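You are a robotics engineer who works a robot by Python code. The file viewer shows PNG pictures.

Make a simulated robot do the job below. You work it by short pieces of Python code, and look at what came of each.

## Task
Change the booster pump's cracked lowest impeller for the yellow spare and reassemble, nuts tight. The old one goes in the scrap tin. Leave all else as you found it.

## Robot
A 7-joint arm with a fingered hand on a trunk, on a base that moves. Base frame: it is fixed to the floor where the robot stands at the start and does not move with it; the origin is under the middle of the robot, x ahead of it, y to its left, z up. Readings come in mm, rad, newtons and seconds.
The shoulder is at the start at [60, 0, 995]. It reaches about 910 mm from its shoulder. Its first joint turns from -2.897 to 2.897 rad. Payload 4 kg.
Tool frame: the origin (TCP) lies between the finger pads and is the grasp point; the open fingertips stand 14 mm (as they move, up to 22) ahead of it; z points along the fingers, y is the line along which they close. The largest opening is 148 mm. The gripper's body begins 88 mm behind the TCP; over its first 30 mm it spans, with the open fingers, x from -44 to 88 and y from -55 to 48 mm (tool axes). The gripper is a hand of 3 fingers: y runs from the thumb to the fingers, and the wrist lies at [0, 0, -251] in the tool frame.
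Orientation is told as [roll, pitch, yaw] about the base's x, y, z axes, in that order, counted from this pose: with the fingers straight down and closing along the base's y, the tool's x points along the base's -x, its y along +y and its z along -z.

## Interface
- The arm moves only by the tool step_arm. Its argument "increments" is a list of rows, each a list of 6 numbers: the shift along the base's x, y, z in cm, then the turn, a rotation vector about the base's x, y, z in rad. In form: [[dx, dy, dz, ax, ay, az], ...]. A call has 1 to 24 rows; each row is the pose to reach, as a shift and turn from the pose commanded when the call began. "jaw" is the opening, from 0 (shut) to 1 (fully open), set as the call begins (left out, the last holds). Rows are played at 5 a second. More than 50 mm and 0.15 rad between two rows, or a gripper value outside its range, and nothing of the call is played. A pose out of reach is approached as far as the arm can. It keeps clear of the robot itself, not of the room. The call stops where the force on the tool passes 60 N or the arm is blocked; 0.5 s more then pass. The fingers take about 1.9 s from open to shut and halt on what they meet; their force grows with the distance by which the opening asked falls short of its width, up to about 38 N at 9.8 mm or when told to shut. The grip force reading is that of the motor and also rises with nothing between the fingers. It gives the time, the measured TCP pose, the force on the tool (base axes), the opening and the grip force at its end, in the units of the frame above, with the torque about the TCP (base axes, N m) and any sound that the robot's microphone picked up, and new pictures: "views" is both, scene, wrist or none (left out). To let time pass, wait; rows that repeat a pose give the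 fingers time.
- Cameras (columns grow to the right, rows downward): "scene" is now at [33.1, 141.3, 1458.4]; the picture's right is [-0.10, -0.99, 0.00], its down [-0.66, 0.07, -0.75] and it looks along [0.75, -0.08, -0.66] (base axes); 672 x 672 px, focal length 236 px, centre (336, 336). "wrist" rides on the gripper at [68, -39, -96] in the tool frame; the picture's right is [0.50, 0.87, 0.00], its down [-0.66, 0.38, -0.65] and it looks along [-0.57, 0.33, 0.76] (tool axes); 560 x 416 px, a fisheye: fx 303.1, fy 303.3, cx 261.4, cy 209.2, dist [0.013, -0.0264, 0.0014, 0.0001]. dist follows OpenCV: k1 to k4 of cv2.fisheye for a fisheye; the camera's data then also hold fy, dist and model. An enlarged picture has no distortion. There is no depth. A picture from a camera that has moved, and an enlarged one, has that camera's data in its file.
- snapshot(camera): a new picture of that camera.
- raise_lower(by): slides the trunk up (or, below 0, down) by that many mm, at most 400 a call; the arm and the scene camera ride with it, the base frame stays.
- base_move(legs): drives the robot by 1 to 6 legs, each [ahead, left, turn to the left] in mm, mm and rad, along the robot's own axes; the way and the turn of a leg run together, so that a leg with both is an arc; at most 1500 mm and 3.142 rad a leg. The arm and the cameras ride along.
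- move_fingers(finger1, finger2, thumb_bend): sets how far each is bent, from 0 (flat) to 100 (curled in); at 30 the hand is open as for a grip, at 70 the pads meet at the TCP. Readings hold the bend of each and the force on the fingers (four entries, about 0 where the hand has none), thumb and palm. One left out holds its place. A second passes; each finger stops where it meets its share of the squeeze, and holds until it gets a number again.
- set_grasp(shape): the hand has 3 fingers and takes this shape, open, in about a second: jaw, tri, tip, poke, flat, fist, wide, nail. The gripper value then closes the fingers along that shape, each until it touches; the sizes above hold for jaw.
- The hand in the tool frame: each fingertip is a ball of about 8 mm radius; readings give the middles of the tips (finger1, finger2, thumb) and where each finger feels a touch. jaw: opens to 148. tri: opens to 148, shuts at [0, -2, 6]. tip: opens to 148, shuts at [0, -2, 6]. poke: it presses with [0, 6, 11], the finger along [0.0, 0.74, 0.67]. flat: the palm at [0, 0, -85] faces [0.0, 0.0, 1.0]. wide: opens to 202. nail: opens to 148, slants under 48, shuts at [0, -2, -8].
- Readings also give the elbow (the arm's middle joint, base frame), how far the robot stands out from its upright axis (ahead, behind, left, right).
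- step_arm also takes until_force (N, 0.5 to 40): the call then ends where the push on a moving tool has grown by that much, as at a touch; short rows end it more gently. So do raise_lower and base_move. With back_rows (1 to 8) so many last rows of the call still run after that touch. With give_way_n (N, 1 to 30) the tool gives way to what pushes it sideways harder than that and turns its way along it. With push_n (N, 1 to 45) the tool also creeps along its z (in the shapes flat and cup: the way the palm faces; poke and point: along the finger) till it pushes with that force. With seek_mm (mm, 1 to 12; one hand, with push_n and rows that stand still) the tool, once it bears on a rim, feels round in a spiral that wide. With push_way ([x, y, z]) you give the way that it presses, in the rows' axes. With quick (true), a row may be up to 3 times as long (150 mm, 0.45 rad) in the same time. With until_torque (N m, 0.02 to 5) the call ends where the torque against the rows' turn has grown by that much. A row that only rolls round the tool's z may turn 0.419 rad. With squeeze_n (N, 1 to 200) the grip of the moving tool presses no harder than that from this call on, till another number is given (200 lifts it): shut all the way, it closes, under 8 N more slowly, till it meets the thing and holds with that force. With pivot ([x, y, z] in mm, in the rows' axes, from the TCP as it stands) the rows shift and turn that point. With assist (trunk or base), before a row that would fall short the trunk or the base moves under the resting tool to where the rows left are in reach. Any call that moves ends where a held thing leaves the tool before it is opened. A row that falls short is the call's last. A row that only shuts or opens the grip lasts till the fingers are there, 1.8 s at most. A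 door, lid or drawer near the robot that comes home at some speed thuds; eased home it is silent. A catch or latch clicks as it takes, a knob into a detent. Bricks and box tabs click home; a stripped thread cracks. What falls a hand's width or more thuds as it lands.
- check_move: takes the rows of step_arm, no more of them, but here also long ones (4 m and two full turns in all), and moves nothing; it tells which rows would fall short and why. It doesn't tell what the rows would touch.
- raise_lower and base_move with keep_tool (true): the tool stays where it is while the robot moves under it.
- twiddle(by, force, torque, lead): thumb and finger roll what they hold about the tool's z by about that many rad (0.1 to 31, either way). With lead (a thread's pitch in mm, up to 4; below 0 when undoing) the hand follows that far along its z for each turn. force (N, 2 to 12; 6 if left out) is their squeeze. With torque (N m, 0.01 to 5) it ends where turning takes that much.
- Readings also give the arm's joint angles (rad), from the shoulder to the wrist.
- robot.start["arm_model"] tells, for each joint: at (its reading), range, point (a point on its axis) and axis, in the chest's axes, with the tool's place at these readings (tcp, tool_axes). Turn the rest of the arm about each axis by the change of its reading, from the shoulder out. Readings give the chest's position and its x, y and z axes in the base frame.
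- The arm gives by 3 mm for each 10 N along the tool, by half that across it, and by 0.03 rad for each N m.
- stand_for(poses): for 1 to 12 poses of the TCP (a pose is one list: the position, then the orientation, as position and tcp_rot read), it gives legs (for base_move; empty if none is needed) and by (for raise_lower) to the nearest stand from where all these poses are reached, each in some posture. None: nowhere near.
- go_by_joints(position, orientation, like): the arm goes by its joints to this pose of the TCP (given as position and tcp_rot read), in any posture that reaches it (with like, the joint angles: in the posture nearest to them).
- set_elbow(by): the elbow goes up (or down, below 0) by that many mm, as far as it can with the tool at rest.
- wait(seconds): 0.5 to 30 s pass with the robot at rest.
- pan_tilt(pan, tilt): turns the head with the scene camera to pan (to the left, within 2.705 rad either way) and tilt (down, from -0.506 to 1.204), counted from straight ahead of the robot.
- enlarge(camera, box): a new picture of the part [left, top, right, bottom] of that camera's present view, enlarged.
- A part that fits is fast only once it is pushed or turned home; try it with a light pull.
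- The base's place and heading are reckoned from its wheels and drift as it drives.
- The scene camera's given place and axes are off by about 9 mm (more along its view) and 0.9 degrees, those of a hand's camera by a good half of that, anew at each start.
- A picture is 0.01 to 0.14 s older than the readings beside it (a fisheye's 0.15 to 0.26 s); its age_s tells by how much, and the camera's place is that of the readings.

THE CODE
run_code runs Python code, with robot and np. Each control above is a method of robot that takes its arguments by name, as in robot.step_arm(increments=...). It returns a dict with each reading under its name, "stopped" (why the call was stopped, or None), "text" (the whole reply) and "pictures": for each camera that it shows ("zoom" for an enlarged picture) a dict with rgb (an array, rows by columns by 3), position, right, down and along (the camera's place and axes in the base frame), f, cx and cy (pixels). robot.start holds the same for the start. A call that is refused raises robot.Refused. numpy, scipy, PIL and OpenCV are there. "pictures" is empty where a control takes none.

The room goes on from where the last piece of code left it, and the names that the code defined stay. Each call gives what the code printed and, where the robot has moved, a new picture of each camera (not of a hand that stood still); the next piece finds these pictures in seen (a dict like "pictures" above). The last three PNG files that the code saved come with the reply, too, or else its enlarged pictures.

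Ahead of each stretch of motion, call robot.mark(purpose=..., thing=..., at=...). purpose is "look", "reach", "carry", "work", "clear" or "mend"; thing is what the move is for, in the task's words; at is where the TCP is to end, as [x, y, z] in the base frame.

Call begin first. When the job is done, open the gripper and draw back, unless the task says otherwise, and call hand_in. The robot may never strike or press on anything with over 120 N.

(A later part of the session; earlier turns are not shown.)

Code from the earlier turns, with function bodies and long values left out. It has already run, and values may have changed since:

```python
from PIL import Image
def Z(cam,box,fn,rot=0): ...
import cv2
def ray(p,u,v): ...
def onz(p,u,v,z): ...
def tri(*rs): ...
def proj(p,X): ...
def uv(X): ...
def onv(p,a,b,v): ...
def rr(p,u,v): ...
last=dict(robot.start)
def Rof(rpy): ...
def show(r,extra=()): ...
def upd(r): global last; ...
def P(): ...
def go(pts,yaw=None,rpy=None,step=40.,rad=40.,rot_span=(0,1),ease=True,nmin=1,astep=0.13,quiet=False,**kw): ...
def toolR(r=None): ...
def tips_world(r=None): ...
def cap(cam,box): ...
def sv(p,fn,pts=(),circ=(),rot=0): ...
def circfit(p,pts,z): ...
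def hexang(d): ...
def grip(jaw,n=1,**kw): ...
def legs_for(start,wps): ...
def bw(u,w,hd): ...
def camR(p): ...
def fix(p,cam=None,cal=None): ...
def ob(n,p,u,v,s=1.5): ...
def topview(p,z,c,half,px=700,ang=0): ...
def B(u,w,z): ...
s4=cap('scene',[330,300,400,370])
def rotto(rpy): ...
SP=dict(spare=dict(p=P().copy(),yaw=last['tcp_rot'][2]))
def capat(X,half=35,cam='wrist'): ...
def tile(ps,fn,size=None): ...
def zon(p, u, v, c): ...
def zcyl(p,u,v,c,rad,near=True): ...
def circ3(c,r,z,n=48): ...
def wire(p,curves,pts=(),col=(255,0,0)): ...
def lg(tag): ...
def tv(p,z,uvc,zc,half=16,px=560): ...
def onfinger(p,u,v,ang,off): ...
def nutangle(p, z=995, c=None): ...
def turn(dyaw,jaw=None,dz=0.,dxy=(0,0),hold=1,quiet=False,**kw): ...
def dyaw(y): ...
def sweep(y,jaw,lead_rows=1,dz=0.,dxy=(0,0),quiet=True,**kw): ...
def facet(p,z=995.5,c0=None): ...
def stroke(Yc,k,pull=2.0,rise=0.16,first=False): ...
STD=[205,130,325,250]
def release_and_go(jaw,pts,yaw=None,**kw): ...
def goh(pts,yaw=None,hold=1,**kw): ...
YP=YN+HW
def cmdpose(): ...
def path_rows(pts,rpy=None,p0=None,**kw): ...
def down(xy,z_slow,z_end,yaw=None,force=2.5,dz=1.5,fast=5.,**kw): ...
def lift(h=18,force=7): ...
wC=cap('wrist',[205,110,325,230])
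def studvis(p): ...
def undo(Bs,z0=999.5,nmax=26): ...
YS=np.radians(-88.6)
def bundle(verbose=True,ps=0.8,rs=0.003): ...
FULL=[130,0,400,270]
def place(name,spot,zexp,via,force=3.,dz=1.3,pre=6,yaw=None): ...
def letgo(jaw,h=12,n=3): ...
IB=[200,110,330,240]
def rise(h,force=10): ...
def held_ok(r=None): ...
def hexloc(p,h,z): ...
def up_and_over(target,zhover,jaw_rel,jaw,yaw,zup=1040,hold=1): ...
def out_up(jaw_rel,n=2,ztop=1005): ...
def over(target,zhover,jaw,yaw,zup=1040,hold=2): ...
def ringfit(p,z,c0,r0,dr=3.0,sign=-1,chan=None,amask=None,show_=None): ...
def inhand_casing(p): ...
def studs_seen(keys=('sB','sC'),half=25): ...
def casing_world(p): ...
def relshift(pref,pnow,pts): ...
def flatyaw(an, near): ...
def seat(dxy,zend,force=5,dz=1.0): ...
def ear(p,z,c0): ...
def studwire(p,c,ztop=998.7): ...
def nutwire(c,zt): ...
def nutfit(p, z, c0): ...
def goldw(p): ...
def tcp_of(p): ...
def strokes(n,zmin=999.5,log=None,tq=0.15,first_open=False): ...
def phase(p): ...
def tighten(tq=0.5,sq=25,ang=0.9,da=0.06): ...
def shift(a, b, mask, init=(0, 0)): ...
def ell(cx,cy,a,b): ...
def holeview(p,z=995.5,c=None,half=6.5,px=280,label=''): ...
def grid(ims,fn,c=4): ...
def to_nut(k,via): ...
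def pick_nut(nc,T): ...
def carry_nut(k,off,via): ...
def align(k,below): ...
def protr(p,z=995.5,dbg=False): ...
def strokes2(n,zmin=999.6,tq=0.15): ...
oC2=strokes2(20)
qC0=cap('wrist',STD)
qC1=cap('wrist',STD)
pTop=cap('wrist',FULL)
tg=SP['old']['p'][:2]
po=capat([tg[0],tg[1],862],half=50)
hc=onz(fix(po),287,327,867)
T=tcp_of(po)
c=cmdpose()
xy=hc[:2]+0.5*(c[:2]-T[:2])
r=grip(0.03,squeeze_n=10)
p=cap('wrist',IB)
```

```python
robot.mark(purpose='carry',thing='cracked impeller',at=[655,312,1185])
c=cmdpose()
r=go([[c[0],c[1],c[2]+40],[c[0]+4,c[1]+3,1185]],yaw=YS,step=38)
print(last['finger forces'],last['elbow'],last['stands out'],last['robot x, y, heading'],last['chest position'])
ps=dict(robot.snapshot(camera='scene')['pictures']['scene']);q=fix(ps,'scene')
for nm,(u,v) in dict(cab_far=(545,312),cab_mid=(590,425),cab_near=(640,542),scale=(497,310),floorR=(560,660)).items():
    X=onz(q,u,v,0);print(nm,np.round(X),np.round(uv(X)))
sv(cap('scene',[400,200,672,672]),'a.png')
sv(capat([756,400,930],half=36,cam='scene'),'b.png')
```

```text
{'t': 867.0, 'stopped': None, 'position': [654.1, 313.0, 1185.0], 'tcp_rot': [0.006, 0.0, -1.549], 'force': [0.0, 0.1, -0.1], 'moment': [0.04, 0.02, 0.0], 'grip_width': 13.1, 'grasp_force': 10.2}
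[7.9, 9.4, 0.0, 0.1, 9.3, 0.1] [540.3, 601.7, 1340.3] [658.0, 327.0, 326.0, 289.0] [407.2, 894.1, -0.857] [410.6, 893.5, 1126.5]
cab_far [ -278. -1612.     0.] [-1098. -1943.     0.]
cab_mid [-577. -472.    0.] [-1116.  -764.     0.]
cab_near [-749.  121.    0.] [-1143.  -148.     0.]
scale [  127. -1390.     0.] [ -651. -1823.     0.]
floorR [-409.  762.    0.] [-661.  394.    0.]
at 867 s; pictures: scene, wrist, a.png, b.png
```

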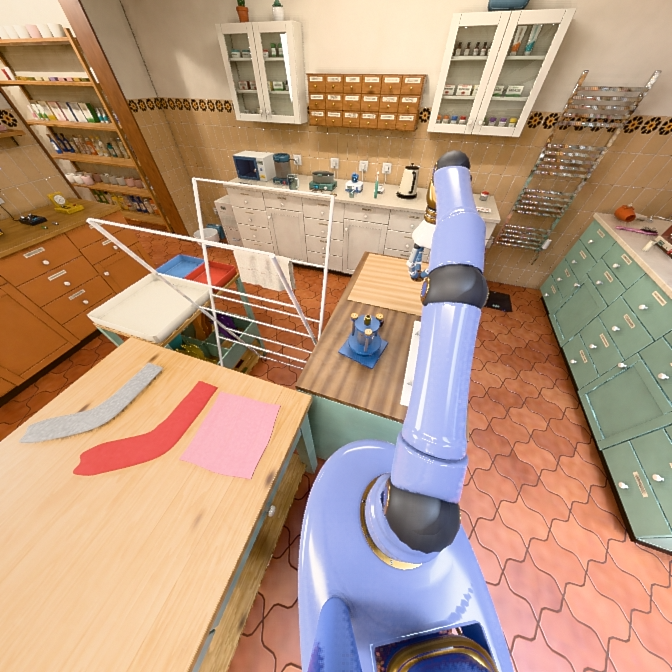

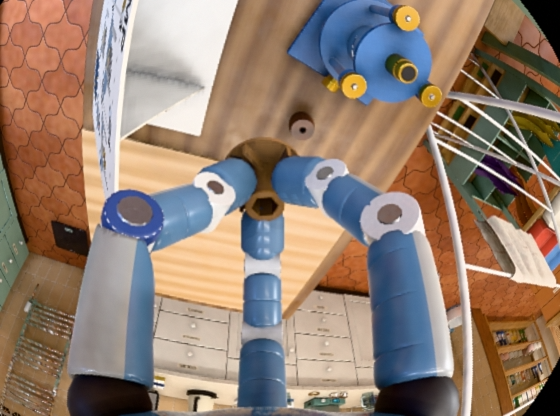

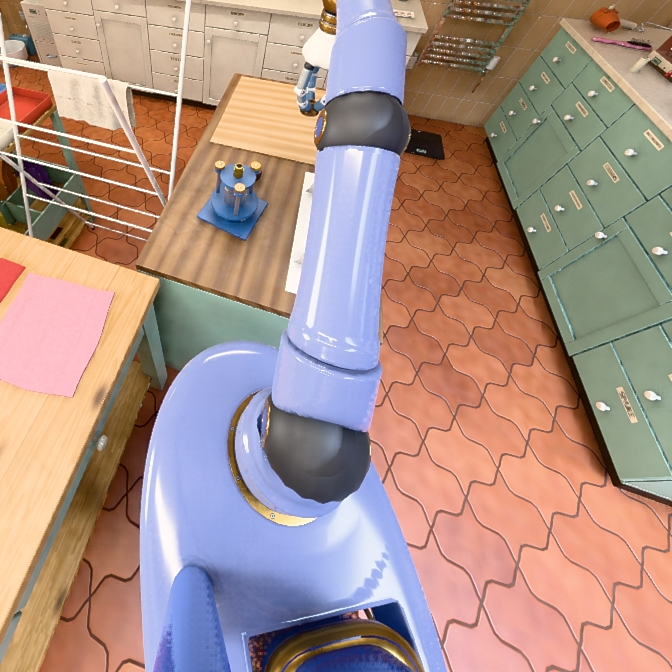

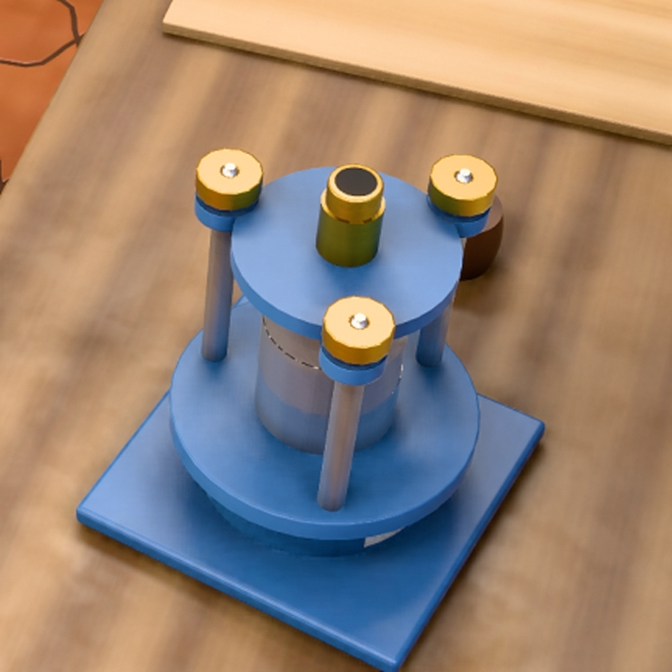

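```python
pf=capat([756,400,930],half=36,cam='scene')
print(s4['position'],pf['position'],s4['f'],pf['f'])
# warp old picture into the new camera (same camera centre assumed)
def rewarp(src,dst):
    H,Wd=dst['rgb'].shape[:2];u,v=np.meshgrid(np.arange(Wd),np.arange(H))
    D=np.stack([(u-dst['cx'])/dst['f'],(v-dst['cy'])/dst['f'],np.ones_like(u,float)],-1)@camR(dst).T
    dist=np.linalg.norm(np.array([756,400,930])-dst['position'])
    X=np.array(dst['position'])+D*dist-np.array(src['position']);C=X@camR(src)
    return Image.fromarray(cv2.remap(src['rgb'],(src['cx']+src['f']*C[...,0]/C[...,2]).astype('f4'),(src['cy']+src['f']*C[...,1]/C[...,2]).astype('f4'),cv2.INTER_CUBIC))
tile([rewarp(s4,pf),pf],'a.png')
sv(cap('wrist',[310,0,450,140]),'b.png')
```

```text
[ 530.1  965.2 1574.7] [ 530.2  965.  1578.8] 2266.3 2203.4
at 867 s; pictures: a.png, b.png
```

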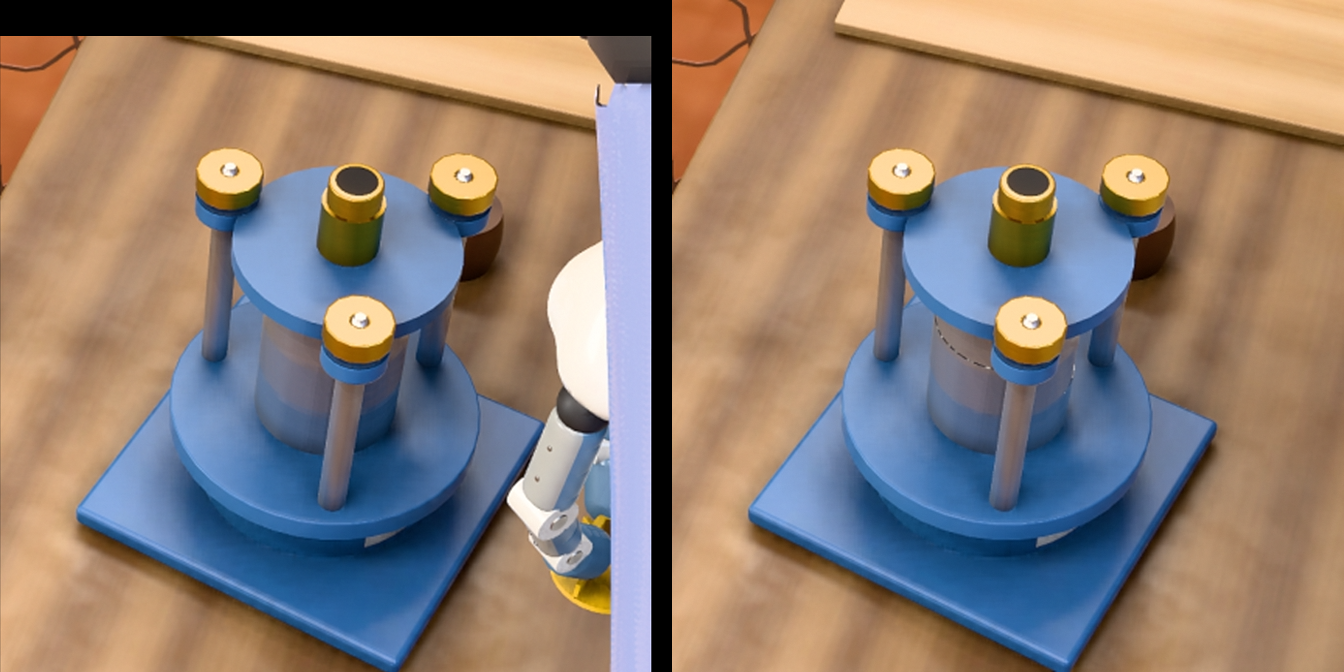

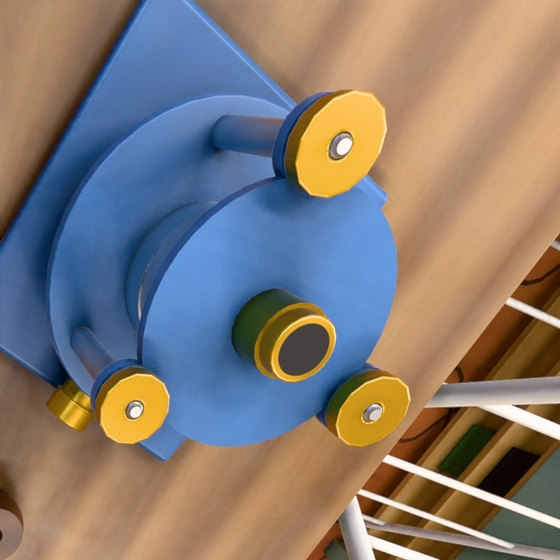

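```python
st=last['robot x, y, heading']
wp=[(B(-165,372,0),-0.72),(B(-400,110,0),-0.50),(B(-400,-450,0),-0.142)]
legs=legs_for(st,[(p[0],p[1],h) for p,h in wp]);print(legs)
tin0=B(85,-860,1185)
robot.mark(purpose='carry',thing='cracked impeller',at=[float(x) for x in tin0])
r=upd(robot.base_move(legs=legs));show(r,['robot x, y, heading','finger forces','sound'])
sv(cap('wrist',FULL),'a.png')
```

```text
[[-207.1863280218126, -259.5621123002148, 0.137], [41.82372035277173, -350.1722329834438, 0.21999999999999997], [299.5355942455024, -476.70677914800376, 0.358]]
{'t': 874.9, 'stopped': None, 'position': [601.1, -299.3, 1184.5], 'tcp_rot': [0.002, 0.002, -0.84], 'force': [1.1, -0.2, 0.2], 'moment': [0.02, 0.02, 0.0], 'grip_width': 12.9, 'grasp_force': 10.3, 'robot x, y, heading': [33.3, -15.2, -0.147], 'finger forces': [6.7, 9.7, 0.0, 0.0, 10.4, 0.0], 'sound': None}
at 875 s; pictures: scene, wrist, a.png
```

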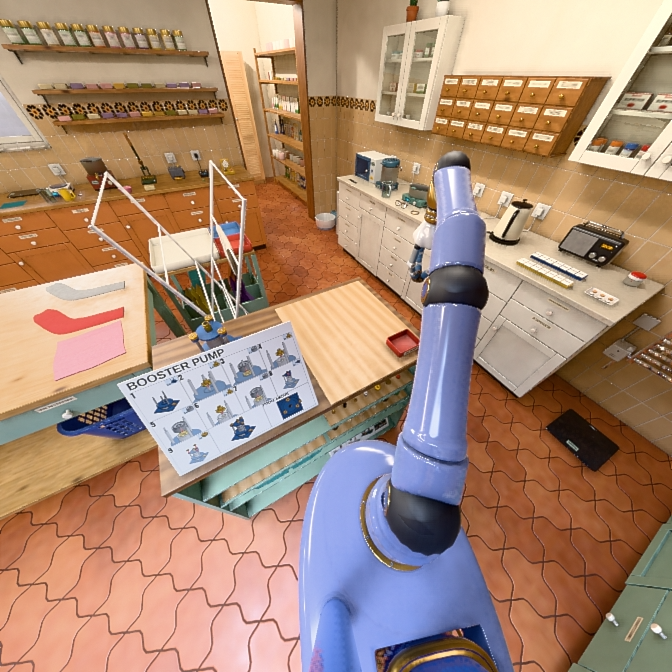

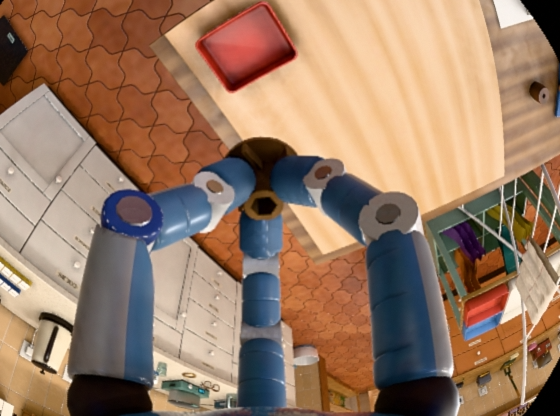

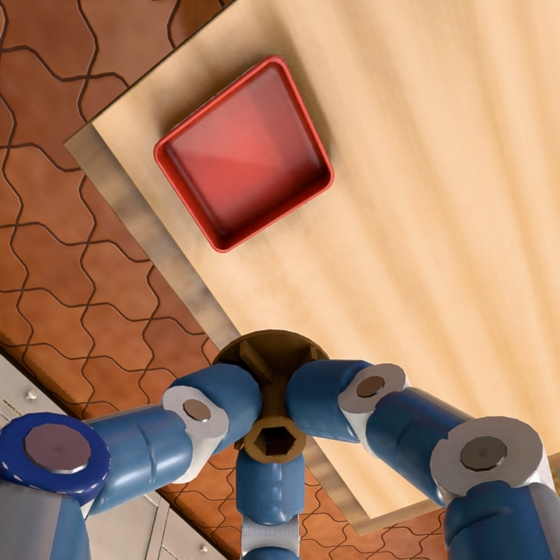

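```python
tw=cap('wrist',[185,0,315,130]);ts=cap('scene',[375,315,431,371]);tile([tw,ts],'a.png')
sv(cap('scene',[115,300,325,510]),'b.png')
```

```text
at 875 s; pictures: a.png, b.png
```

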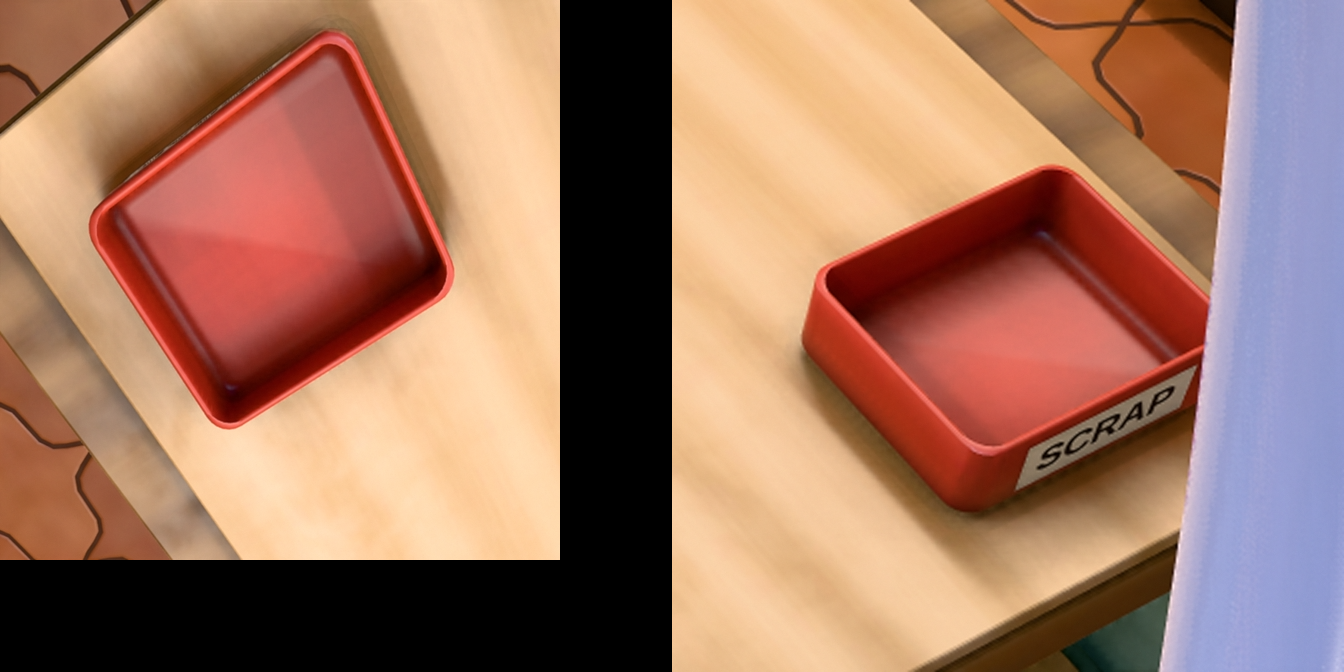

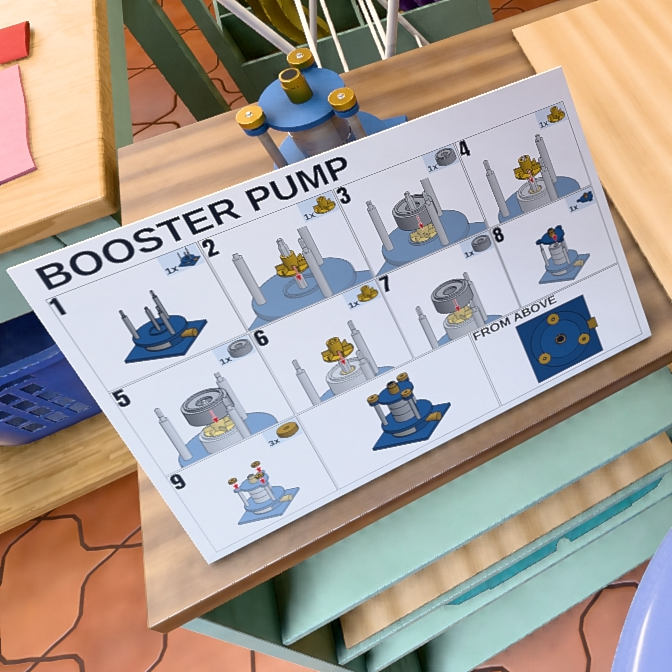

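```python
cw=dict(FL=(340,31),BL=(454,279),BR=(225,430),FR=(89,222))
cs=dict(FL=(982-672,456),BL=(816-672,276),BR=(1058-672,165))
def tri2(p1,a,p2,b):
    def R_(p,uv_): 
        d=camR(p)@np.array([(uv_[0]-p['cx'])/p['f'],(uv_[1]-p['cy'])/p['f'],1]);return np.array(p['position'],float),d/np.linalg.norm(d)
    o1,d1=R_(p1,a);o2,d2=R_(p2,b);t=np.linalg.lstsq(np.c_[d1,-d2],o2-o1,rcond=None)[0]
    return (o1+t[0]*d1+o2+t[1]*d2)/2,np.linalg.norm(o1+t[0]*d1-o2-t[1]*d2)
zs=[]
for k in cs:
    X,e=tri2(fix(tw),cw[k],fix(ts),cs[k]);print(k,np.round(X,1),round(e,1));zs.append(X[2])
zr=np.mean(zs);Q=np.array([onz(fix(tw),*cw[k],zr) for k in cw]);print(Q,Q.mean(0));TIN=Q.mean(0)
print('foot',onz(fix(ts),965-672,512,850),onz(fix(ts),965-672,512,845))
```

```text
FL [ 535.3 -275.1  878.8] 0.6
BL [ 616.4 -256.1  882.2] 0.3
BR [ 642.3 -359.1  877.8] 1.7
[[ 535.42 -274.87  879.62]
 [ 617.16 -255.86  879.62]
 [ 642.38 -358.1   879.62]
 [ 558.48 -377.19  879.62]] [ 588.36 -316.5   879.62]
foot [ 534.66 -275.57  850.  ] [ 537.72 -278.25  845.  ]
at 875 s; pictures: none, as the robot has not moved
```

```python
robot.mark(purpose='carry',thing='cracked impeller',at=[588.4,-316.5,879])
c=cmdpose()
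r=go([[TIN[0],TIN[1],1020],[TIN[0],TIN[1],890]],rad=35,step=38)
r=down(TIN[:2],890,870,dz=1.4,force=3)
print(last['finger forces'],last.get('sound'))
sv(cap('wrist',FULL),'a.png')
```

```text
{'t': 877.2, 'stopped': None, 'position': [589.7, -315.5, 892.4], 'tcp_rot': [0.002, 0.002, -0.84], 'force': [0.7, 0.6, -0.1], 'moment': [0.0, -0.03, -0.01], 'grip_width': 13.2, 'grasp_force': 10.3}
{'t': 880.1, 'stopped': "stopped in row 12: the force on the tool changed by as much as was asked; the commanded pose now lies on the row's line, as far along as the tool got", 'position': [587.1, -316.0, 878.1], 'tcp_rot': [0.004, 0.0, -0.84], 'force': [0.3, -0.4, 2.0], 'moment': [0.0, -0.01, -0.03], 'grip_width': 12.8, 'grasp_force': 9.8}
[6.6, 10.2, 0.0, 0.0, 11.0, 0.1] None
at 880 s; pictures: scene, wrist, a.png
```

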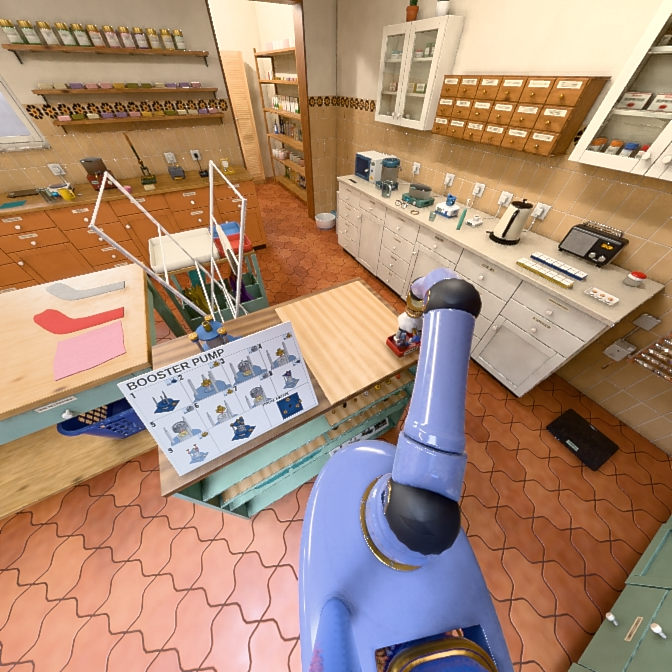

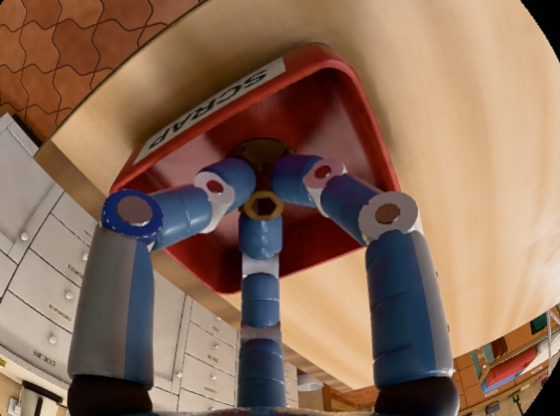

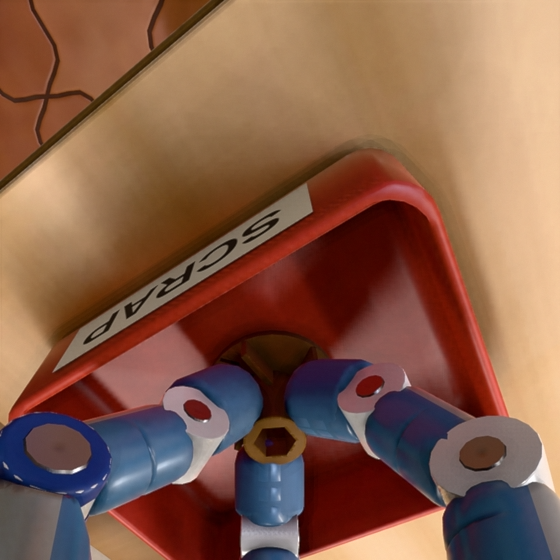

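```python
robot.mark(purpose='clear',thing='cracked impeller',at=[540,-290,1080])
r=upd(robot.step_arm(increments=[[0,0,0.015,0,0,0],[0,0,0.03,0,0,0],[0,0,0.6,0,0,0],[0,0,2.0,0,0,0],[0,0,5.0,0,0,0]],jaw=0.21));show(r,['finger forces','sound'])
c=cmdpose()
r=go([[c[0],c[1],c[2]+60],[540,-290,1080]],rad=35,step=36,jaw=1.0)
sv(capat([588,-316,865],half=70),'a.png')
sv(cap('scene',[170,270,440,440]),'b.png')
```

```text
{'t': 882.4, 'stopped': None, 'position': [587.2, -318.2, 926.2], 'tcp_rot': [0.004, 0.0, -0.84], 'force': [-0.6, -0.8, 0.3], 'moment': [-0.03, 0.01, -0.01], 'grip_width': 31.2, 'grasp_force': 0.0, 'finger forces': [0.1, 0.0, 0.0, 0.1, 0.1, 0.0], 'sound': None}
{'t': 884.3, 'stopped': None, 'position': [540.1, -289.9, 1079.5], 'tcp_rot': [0.004, 0.0, -0.842], 'force': [-0.2, 0.7, 0.4], 'moment': [0.04, -0.01, -0.01], 'grip_width': 146.5, 'grasp_force': 0.1}
at 884 s; pictures: scene, wrist, a.png, b.png
```

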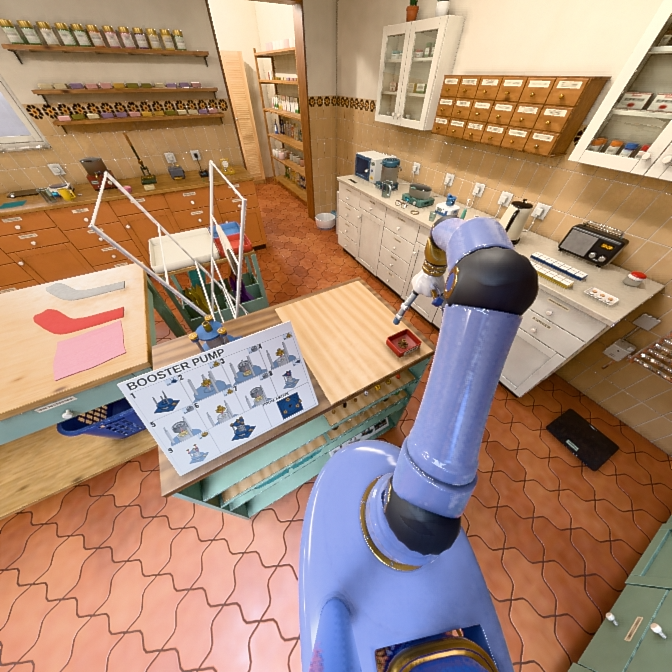

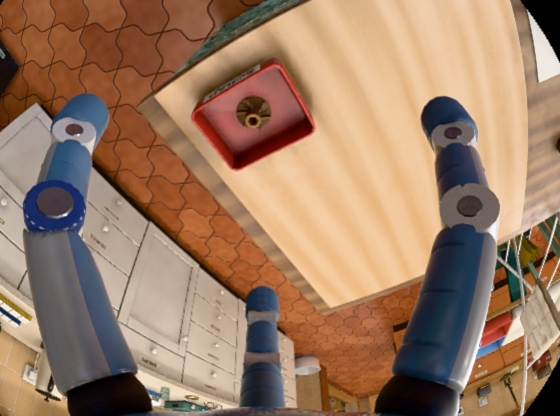

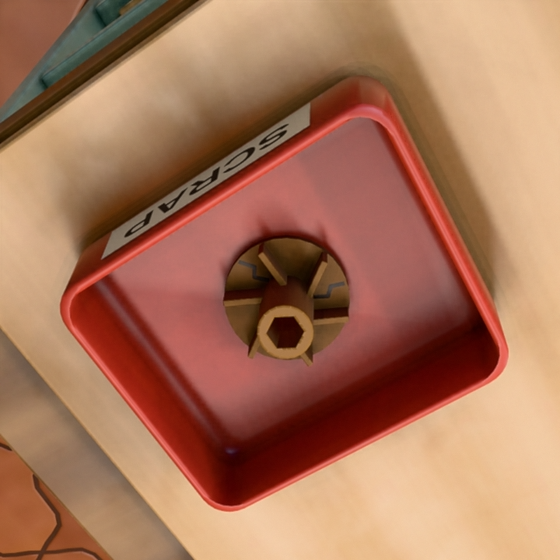

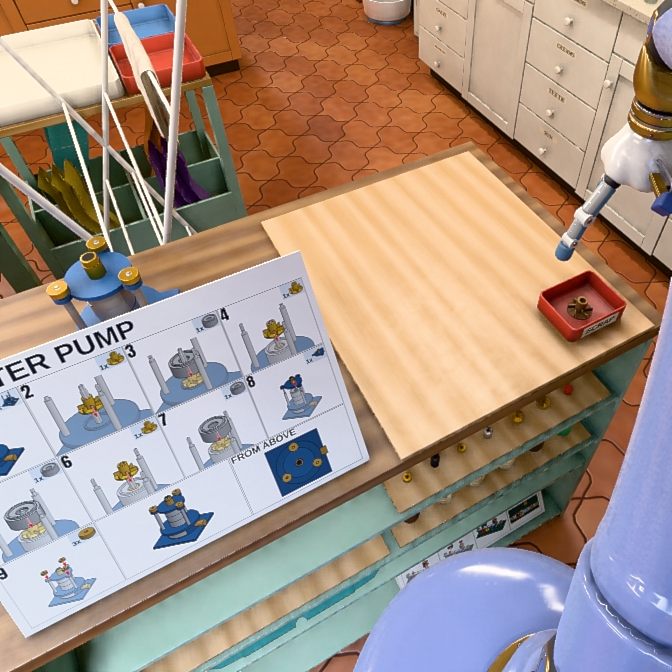

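Request:
hand_in()

```text
Handed in.
```

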